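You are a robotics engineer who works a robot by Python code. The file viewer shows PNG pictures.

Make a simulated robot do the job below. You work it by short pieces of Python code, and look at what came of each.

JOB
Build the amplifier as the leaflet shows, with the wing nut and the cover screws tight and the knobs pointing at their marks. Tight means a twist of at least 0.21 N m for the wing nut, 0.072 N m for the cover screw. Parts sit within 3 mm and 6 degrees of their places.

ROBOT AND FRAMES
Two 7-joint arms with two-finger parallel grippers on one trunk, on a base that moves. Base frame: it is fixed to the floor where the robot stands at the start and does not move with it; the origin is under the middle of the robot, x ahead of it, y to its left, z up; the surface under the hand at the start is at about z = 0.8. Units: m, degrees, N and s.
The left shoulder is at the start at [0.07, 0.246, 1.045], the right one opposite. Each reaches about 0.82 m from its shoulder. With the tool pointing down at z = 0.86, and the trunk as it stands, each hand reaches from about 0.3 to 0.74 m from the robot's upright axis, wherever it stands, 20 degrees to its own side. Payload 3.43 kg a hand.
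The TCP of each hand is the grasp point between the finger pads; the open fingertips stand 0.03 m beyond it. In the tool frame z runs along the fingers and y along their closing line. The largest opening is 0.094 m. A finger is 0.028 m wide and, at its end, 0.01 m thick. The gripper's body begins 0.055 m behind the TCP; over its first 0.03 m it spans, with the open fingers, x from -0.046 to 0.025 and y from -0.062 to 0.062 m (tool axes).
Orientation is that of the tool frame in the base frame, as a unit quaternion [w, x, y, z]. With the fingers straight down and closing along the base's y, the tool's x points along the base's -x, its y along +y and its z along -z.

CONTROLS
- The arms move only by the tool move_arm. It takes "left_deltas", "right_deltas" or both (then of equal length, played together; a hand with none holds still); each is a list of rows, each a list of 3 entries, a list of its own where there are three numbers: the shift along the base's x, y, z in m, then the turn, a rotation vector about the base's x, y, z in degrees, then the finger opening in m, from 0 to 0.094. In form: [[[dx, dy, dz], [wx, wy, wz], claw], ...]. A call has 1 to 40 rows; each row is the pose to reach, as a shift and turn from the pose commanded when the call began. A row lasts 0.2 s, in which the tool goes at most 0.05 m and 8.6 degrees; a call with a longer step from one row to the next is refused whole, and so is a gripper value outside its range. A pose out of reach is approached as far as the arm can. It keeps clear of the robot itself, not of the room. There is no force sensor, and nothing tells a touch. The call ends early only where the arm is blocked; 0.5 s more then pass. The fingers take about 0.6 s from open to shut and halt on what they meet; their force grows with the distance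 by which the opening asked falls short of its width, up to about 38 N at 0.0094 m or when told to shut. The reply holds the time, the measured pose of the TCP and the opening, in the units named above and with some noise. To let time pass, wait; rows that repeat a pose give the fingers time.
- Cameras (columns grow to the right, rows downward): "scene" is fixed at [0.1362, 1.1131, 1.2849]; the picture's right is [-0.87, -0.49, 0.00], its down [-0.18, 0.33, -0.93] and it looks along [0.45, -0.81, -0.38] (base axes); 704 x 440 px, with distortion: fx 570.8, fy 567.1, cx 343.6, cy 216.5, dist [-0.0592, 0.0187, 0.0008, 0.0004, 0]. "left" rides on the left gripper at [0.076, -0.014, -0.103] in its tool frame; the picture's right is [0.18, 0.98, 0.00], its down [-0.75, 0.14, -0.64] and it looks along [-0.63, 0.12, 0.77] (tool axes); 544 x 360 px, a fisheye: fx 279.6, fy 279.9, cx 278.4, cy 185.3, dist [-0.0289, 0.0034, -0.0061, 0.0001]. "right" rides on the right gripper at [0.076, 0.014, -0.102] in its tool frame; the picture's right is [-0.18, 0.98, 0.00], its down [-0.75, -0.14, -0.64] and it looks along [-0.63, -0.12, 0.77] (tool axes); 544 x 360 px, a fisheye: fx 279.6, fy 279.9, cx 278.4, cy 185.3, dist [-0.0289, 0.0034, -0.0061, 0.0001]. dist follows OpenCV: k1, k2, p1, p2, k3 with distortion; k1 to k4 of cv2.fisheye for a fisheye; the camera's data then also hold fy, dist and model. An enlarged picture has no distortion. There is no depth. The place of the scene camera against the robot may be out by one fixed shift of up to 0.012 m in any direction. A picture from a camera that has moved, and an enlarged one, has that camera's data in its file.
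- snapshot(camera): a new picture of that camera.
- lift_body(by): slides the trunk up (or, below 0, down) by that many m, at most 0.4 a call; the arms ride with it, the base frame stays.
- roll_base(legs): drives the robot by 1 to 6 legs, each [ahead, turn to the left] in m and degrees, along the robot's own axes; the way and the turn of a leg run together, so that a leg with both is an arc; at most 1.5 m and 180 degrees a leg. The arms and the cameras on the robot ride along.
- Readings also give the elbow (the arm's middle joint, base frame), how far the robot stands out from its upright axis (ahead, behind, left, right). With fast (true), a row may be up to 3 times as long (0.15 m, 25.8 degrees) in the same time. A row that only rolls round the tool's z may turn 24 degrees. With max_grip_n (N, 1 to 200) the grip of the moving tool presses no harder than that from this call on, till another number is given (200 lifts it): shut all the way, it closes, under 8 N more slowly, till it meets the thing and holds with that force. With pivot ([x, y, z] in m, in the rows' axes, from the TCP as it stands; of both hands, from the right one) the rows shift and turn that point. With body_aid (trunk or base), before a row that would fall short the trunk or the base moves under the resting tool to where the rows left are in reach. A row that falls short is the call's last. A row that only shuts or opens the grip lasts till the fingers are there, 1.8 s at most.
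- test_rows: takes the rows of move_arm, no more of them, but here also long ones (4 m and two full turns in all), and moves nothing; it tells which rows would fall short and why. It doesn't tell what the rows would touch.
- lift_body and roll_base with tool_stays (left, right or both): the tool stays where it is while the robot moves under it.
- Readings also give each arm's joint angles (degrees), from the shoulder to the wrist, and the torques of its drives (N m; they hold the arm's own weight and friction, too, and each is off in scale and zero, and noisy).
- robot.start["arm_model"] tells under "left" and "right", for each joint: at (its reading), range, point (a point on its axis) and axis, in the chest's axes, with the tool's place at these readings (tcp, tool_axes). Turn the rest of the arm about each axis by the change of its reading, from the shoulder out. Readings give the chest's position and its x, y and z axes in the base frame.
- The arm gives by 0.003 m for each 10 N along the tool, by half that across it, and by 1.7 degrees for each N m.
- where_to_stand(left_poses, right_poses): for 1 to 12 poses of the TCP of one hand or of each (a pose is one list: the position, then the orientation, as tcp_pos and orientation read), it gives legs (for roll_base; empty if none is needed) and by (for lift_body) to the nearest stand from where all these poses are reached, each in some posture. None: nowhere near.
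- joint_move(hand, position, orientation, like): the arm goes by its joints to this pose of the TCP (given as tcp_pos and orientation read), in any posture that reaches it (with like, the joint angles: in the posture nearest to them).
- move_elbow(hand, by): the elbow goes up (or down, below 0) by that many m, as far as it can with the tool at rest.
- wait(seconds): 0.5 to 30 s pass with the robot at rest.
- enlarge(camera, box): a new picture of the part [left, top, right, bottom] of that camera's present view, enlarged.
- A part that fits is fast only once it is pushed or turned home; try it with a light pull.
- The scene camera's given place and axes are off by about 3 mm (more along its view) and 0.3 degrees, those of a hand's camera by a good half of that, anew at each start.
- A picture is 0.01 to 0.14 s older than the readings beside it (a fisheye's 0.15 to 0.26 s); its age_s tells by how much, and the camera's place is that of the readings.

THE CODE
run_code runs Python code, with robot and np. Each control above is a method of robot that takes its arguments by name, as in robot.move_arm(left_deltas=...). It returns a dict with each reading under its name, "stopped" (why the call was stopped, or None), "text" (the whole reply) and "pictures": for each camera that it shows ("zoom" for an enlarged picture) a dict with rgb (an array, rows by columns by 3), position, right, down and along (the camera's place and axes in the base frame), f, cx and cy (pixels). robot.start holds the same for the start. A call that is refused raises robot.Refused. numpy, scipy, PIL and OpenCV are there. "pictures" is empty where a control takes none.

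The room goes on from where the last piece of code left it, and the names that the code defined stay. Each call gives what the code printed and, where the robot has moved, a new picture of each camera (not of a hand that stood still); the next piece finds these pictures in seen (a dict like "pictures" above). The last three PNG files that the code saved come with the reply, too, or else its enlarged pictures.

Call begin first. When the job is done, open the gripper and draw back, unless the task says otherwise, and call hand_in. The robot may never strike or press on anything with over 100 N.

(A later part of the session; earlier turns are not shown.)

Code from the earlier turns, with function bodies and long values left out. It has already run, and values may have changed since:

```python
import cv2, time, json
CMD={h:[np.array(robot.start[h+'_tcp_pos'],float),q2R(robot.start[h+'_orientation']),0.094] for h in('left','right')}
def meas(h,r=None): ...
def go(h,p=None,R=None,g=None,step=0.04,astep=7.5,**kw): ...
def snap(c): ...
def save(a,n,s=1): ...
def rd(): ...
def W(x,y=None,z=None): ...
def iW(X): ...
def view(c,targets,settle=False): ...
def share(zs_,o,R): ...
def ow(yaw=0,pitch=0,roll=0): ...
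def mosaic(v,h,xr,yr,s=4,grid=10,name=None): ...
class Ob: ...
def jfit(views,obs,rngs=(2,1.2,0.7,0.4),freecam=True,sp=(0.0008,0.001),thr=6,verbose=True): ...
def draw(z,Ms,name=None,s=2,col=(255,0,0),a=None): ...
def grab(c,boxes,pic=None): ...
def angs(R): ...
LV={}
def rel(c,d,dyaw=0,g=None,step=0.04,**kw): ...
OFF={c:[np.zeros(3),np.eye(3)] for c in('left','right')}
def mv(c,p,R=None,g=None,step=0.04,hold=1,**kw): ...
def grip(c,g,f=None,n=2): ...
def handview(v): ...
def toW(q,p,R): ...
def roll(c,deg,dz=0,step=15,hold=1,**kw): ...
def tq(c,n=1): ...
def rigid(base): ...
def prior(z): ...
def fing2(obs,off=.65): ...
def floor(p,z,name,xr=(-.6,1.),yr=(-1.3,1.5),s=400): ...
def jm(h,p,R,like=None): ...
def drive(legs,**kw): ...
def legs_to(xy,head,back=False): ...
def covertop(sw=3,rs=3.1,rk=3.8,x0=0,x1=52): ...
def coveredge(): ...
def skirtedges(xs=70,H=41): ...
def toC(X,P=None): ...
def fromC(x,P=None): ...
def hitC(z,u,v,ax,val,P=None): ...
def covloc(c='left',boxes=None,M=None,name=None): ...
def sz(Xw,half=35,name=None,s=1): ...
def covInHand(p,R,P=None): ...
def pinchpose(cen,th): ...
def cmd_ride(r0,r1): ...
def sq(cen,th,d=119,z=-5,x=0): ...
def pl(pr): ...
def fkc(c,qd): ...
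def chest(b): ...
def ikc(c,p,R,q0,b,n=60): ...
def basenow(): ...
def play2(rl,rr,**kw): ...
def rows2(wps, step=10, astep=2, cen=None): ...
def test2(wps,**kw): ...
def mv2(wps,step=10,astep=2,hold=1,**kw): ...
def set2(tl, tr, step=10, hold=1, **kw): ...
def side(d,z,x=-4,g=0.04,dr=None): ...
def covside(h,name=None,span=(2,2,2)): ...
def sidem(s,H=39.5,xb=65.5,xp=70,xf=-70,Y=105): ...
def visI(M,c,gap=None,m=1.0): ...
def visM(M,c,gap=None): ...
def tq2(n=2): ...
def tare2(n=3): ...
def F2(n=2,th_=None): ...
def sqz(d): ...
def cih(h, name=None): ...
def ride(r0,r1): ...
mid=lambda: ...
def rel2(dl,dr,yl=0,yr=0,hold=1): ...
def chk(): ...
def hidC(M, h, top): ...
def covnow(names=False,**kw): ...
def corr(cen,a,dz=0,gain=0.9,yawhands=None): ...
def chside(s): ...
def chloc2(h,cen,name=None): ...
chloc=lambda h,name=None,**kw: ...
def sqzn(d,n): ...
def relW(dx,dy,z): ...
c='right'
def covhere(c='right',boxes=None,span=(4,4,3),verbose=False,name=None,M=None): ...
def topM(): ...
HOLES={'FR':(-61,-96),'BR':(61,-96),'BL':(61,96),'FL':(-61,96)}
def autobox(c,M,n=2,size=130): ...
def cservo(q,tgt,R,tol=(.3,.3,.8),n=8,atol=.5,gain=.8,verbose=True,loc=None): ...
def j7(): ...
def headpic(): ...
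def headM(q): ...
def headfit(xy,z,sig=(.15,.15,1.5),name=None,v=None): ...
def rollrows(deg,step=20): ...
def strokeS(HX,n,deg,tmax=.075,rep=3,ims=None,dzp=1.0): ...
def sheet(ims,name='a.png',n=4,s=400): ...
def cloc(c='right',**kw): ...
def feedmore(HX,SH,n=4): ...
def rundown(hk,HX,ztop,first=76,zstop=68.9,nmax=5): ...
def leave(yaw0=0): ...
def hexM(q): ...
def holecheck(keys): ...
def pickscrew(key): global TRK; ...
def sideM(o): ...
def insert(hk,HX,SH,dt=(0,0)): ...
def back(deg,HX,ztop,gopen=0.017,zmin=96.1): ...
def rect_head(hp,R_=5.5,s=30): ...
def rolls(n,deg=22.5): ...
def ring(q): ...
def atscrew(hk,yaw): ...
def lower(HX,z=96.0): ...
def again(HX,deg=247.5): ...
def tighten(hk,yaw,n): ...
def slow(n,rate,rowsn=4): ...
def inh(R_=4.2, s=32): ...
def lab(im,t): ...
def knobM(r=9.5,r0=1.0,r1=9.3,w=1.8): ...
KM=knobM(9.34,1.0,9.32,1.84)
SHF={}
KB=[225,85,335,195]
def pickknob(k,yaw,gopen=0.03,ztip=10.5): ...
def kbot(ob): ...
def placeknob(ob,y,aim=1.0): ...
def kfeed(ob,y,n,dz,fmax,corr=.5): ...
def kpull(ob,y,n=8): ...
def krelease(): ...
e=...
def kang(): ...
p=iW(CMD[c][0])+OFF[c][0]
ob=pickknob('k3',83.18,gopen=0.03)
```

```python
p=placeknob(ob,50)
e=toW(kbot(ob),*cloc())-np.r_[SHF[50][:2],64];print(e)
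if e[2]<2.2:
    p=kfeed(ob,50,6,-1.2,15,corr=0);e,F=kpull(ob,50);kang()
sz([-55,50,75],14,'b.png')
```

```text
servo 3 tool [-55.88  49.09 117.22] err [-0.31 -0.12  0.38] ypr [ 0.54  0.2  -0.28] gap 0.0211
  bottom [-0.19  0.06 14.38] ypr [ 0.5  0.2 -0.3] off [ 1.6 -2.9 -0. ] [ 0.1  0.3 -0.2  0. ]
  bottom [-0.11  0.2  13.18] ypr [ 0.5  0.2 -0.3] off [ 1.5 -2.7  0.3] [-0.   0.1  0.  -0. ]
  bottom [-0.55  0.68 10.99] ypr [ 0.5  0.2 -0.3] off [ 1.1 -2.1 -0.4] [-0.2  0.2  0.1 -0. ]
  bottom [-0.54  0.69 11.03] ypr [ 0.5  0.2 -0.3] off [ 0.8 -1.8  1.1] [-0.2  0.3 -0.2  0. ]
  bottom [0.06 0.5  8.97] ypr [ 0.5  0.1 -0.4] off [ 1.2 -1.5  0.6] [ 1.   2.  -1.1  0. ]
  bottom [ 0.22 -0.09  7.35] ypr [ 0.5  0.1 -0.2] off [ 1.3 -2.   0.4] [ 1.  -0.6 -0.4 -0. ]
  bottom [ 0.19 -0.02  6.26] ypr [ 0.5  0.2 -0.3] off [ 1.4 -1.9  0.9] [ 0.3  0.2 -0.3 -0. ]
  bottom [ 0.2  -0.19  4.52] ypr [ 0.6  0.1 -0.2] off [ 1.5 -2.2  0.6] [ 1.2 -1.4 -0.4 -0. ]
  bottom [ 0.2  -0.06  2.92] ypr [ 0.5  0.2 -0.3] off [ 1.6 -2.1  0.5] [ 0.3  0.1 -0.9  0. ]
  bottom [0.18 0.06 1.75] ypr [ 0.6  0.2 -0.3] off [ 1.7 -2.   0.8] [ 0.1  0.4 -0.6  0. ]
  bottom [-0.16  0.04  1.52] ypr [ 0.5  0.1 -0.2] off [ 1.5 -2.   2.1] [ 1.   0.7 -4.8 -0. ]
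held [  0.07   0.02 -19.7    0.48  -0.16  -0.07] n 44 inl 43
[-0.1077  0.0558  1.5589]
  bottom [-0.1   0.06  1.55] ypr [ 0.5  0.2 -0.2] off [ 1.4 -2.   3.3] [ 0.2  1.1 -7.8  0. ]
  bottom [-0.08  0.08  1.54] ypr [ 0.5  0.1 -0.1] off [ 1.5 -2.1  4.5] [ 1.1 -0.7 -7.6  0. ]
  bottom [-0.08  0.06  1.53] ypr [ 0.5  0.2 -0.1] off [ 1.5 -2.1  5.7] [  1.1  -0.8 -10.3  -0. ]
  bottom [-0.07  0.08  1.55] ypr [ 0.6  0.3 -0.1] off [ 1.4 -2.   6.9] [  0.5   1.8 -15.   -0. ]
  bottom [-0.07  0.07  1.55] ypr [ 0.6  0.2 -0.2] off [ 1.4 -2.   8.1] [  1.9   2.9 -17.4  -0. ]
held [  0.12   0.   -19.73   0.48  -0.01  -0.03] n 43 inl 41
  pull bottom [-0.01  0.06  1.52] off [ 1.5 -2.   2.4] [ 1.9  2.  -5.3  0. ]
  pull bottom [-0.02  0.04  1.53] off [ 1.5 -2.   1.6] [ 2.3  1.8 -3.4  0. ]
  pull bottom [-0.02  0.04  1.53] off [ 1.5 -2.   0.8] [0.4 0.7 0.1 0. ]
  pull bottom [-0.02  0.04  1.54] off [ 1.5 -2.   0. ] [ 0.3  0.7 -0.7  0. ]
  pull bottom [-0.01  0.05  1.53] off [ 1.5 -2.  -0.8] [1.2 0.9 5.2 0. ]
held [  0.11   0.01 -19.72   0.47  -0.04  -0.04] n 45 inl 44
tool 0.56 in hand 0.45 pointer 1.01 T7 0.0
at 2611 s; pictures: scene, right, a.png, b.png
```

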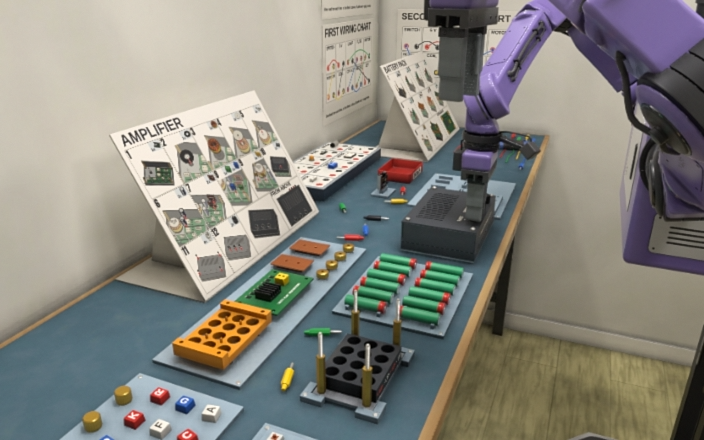

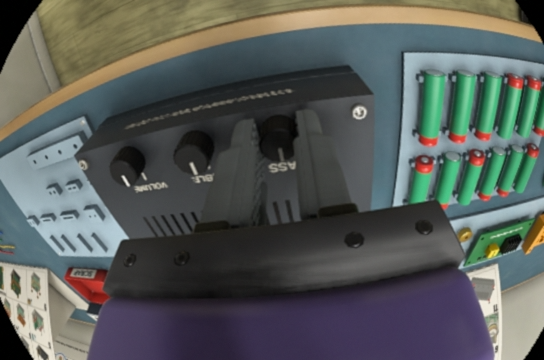

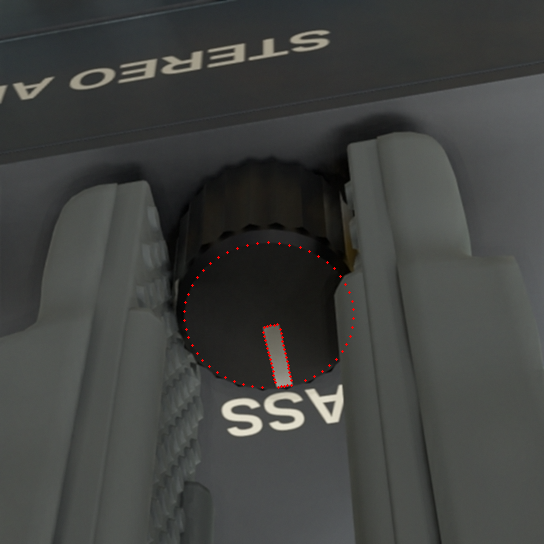

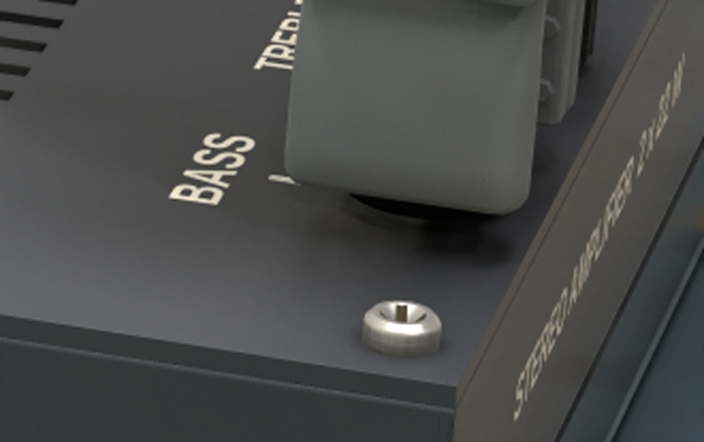

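```python
rel(c,[0,0,.8]);krelease();VF=[];VSc={k:[] for k in HOLES}
for pos in[(0,25,150),(-5,-35,150),(-35,0,150)]:
    mv(c,pos,ow(0),0.09);rd();cloc(span=(4,4,3),n=3);p,R=cloc(n=3,verbose=True)
    v=view(c,[([-52,y-.9,80],19) for y in(-50,0,50)]);share(v,LV[c][0]['o'],LV[c][0]['Rf']);VF.append(v)
ims=[]
for i,y in enumerate((-50,0,50)):
    o_=Ob(rigid(KM),np.r_[SHF[y][:2],82.7,0,0,0],(1,1,1,5,.3,.3));jfit([[v[i]] for v in VF],{str(y):o_},freecam=False,rngs=(1,.6,.4,.25),thr=2.5)
    ims+=[draw(v[i],[o_.M()],s=1)/1.2 for v in VF[:2]]
sheet([ims[j] for j in(0,2,4,1,3,5)],n=3,s=400)
ims=[]
for k in ['FR','BR','BL','FL']:
    x,y=HOLES[k];mv(c,[x+58,y-8,135],ow(0),0.07);rd();cloc(span=(4,4,3));z=view(c,[([x,y,66],6)])[0];share([z],LV[c][0]['o'],LV[c][0]['Rf'])
    ims.append(mosaic([z],68.0,(x-8,x+8),(y-8,y+8),s=25,grid=0)/1.6)
sheet(ims,'b.png')
```

```text
gap 0.0301
loc n 919 inl 903 med 0.28 d mm [-0.04 -3.   -0.8 ] deg [-0.01 -0.08 -0.19]
  tool [  0.04  24.78 151.04] [0.09 0.06 0.25] t-r [ 0.6 -3.1 -0.2]
loc n 905 inl 888 med 0.26 d mm [ 0.1  -3.37  0.47] deg [ 0.05 -0.08 -0.06]
  tool [ -4.95 -31.58 149.67] [ 0.1  -0.06 -0.09] t-r [ 0.4 -3.4 -0.1]
loc n 974 inl 949 med 0.36 d mm [ 0.61 -2.25  0.87] deg [ 0.1  -0.06 -0.12]
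  tool [-35.32  -1.98 150.72] [ 0.11 -0.14 -0.13] t-r [ 0.7 -2.1 -0.3]
-50 [-55.58 -50.92  82.58   1.01  -0.16  -0.3 ] n 255 inl 243
0 [-55.5   -0.95  82.48   0.75  -0.4   -0.12] n 258 inl 240
50 [-55.44  49.05  82.5    1.18  -0.42   0.32] n 258 inl 245
at 2629 s; pictures: scene, right, a.png, b.png
```

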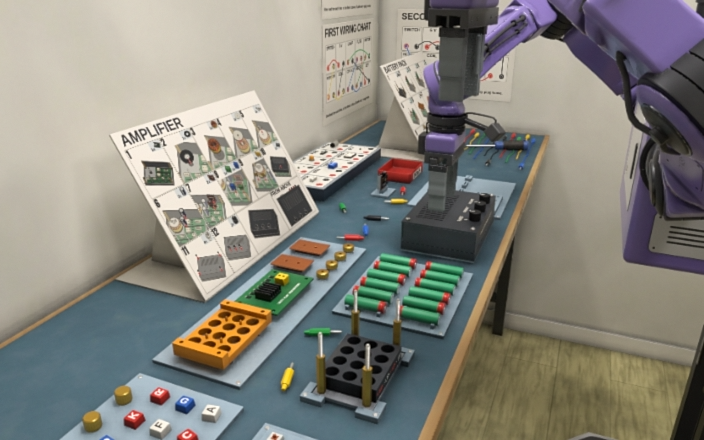

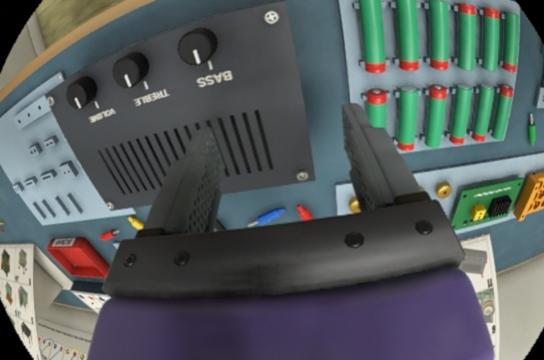

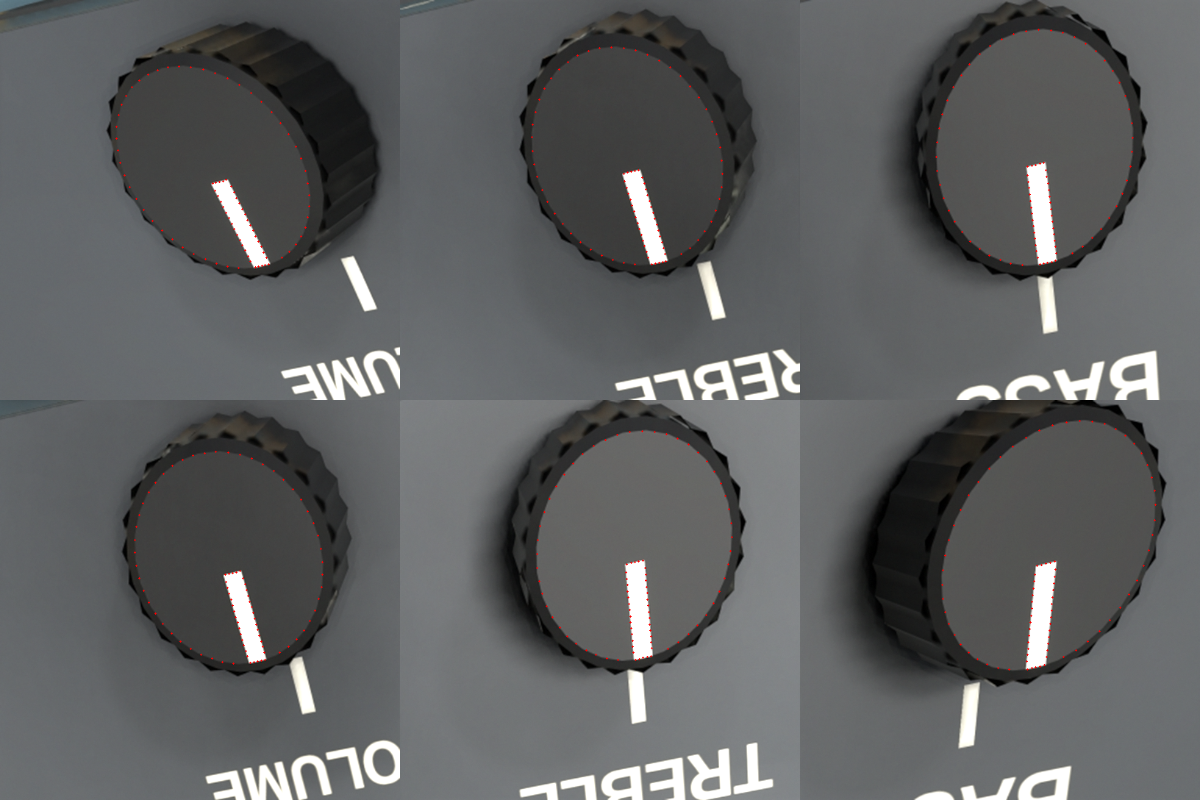

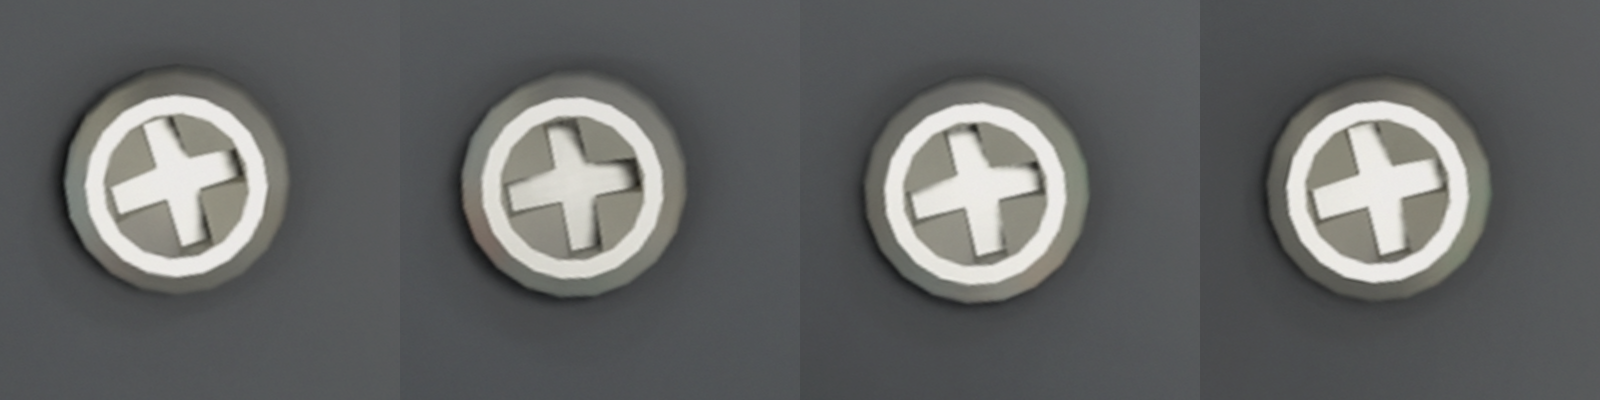

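```python
go(c,W(-3,60,230),None,0.09);go(c,W(-40,-200,280),ow(0),0.09);grip('left',0.09,None,3)
drive([[-0.12,0]]);rd()
s1=snap('scene')['rgb'];s0=robot.start['pictures']['scene']['rgb']
d=cv2.GaussianBlur(np.abs(s1.astype(float)-s0.astype(float)).max(2),(3,3),0)
save(np.vstack([np.hstack([s0,s1]),np.hstack([np.dstack([np.clip(d*4,0,255)]*3),s1*0])]),'a.png')
z=sz([0,0,45],42,'b.png')
mv_=snap(c)['rgb'];save(mv_,'c.png',2)
```

```text
right t 2629.7 p [0.4604 0.1584 1.0298] err mm [ 2.2  1.4 -0.2] aerr [-0.22  0.02 -0.02] gap 0.0898 q [139.4, 5.9, 62.5, 87.8, -10.8, -93.5, 91.6]
right t 2632.6 p [ 0.4468 -0.1083  1.0805] err mm [-0.8 -2.9  0.5] aerr [ 0.01 -0.11 -0.07] gap 0.0898 q [156.2, 53.0, 52.9, 114.0, -10.9, -116.7, 89.1]
gap 0.0906
robot [-0.0895, 0.0659, 5.8] W [-557.   25.] stopped None [0.45, 0.272, 0.57, 0.541]
at 2637 s; pictures: scene, right, left, a.png, b.png, c.png
```

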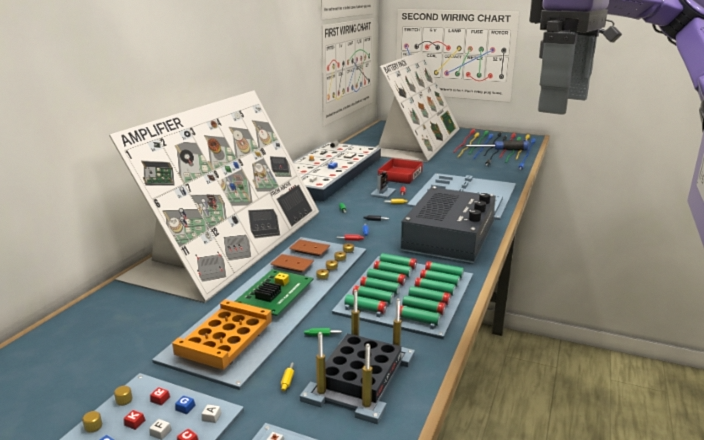

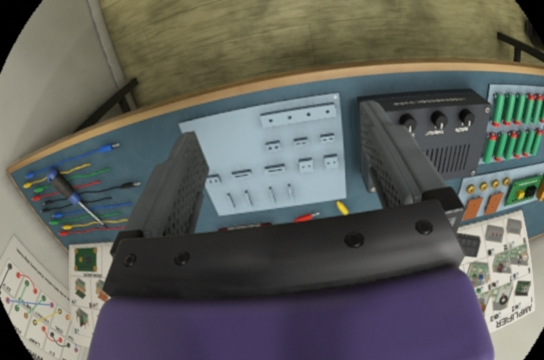

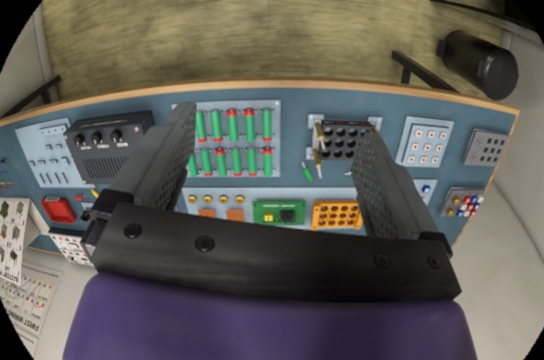

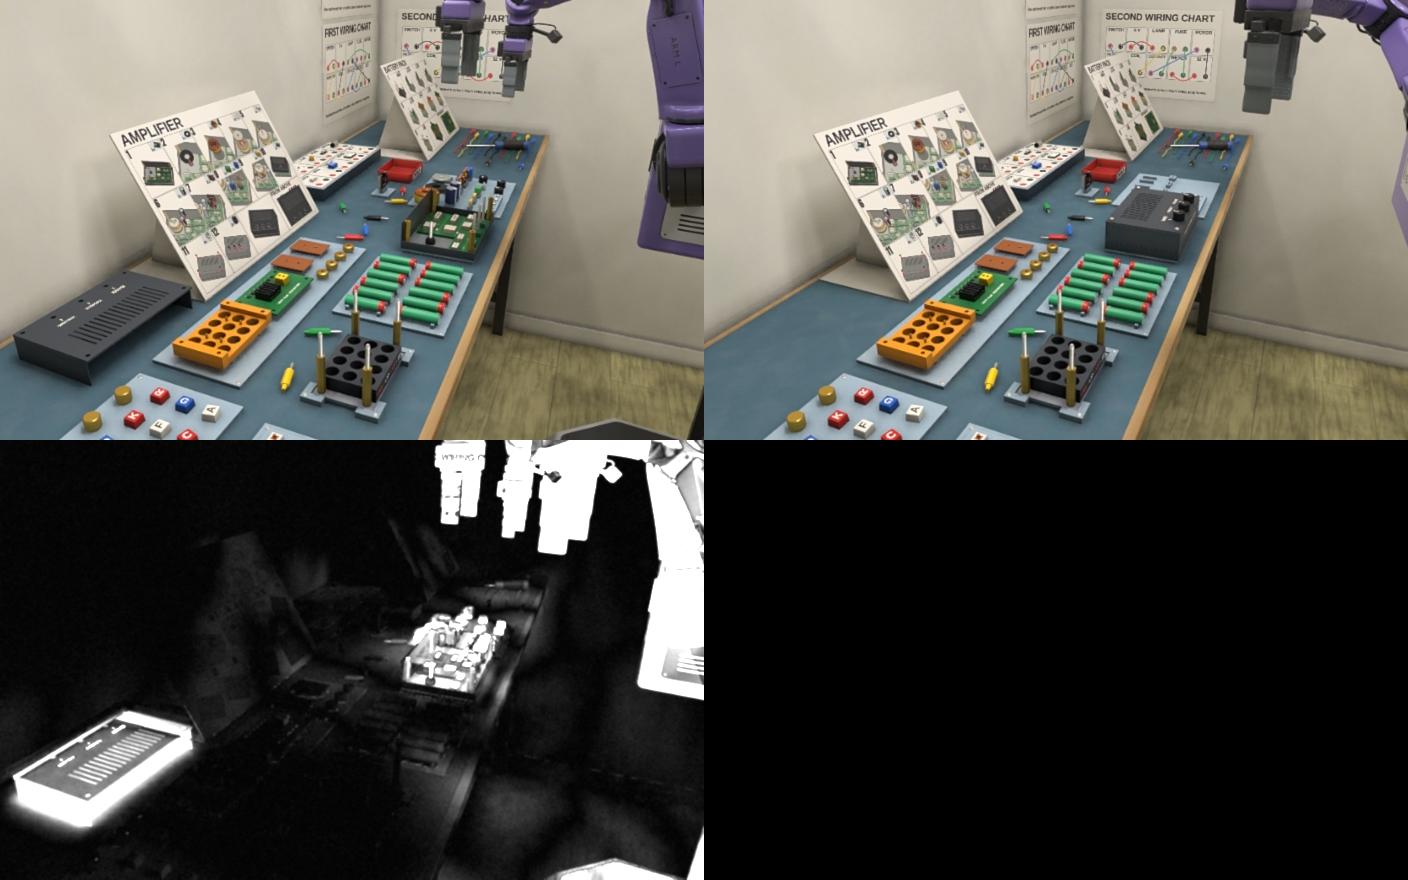

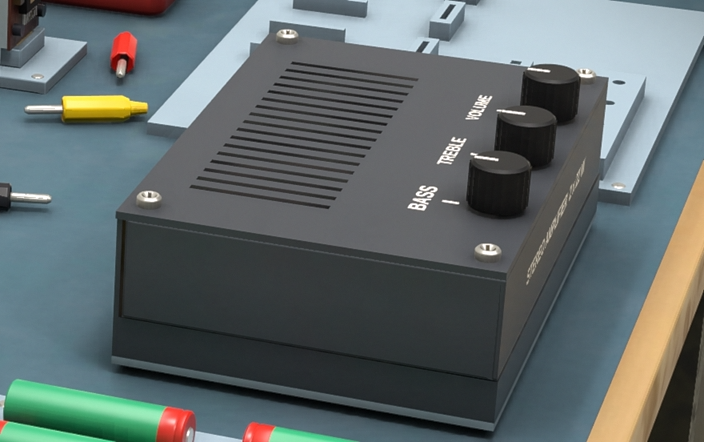

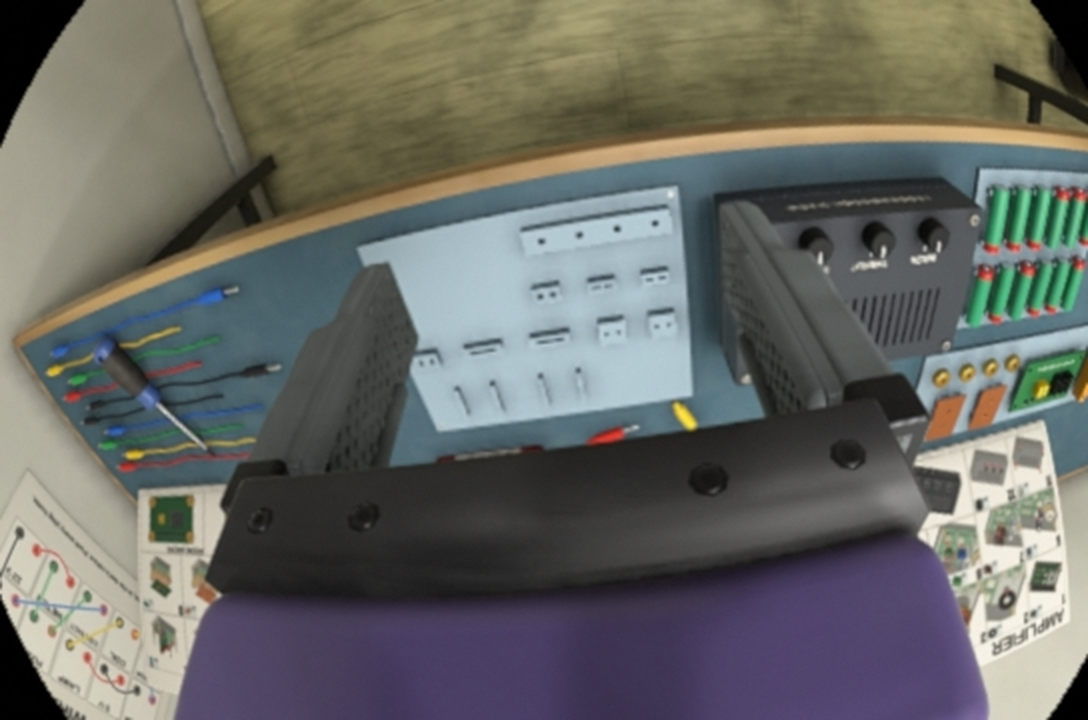

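Request:
hand_in()

```text
Handed in.
```

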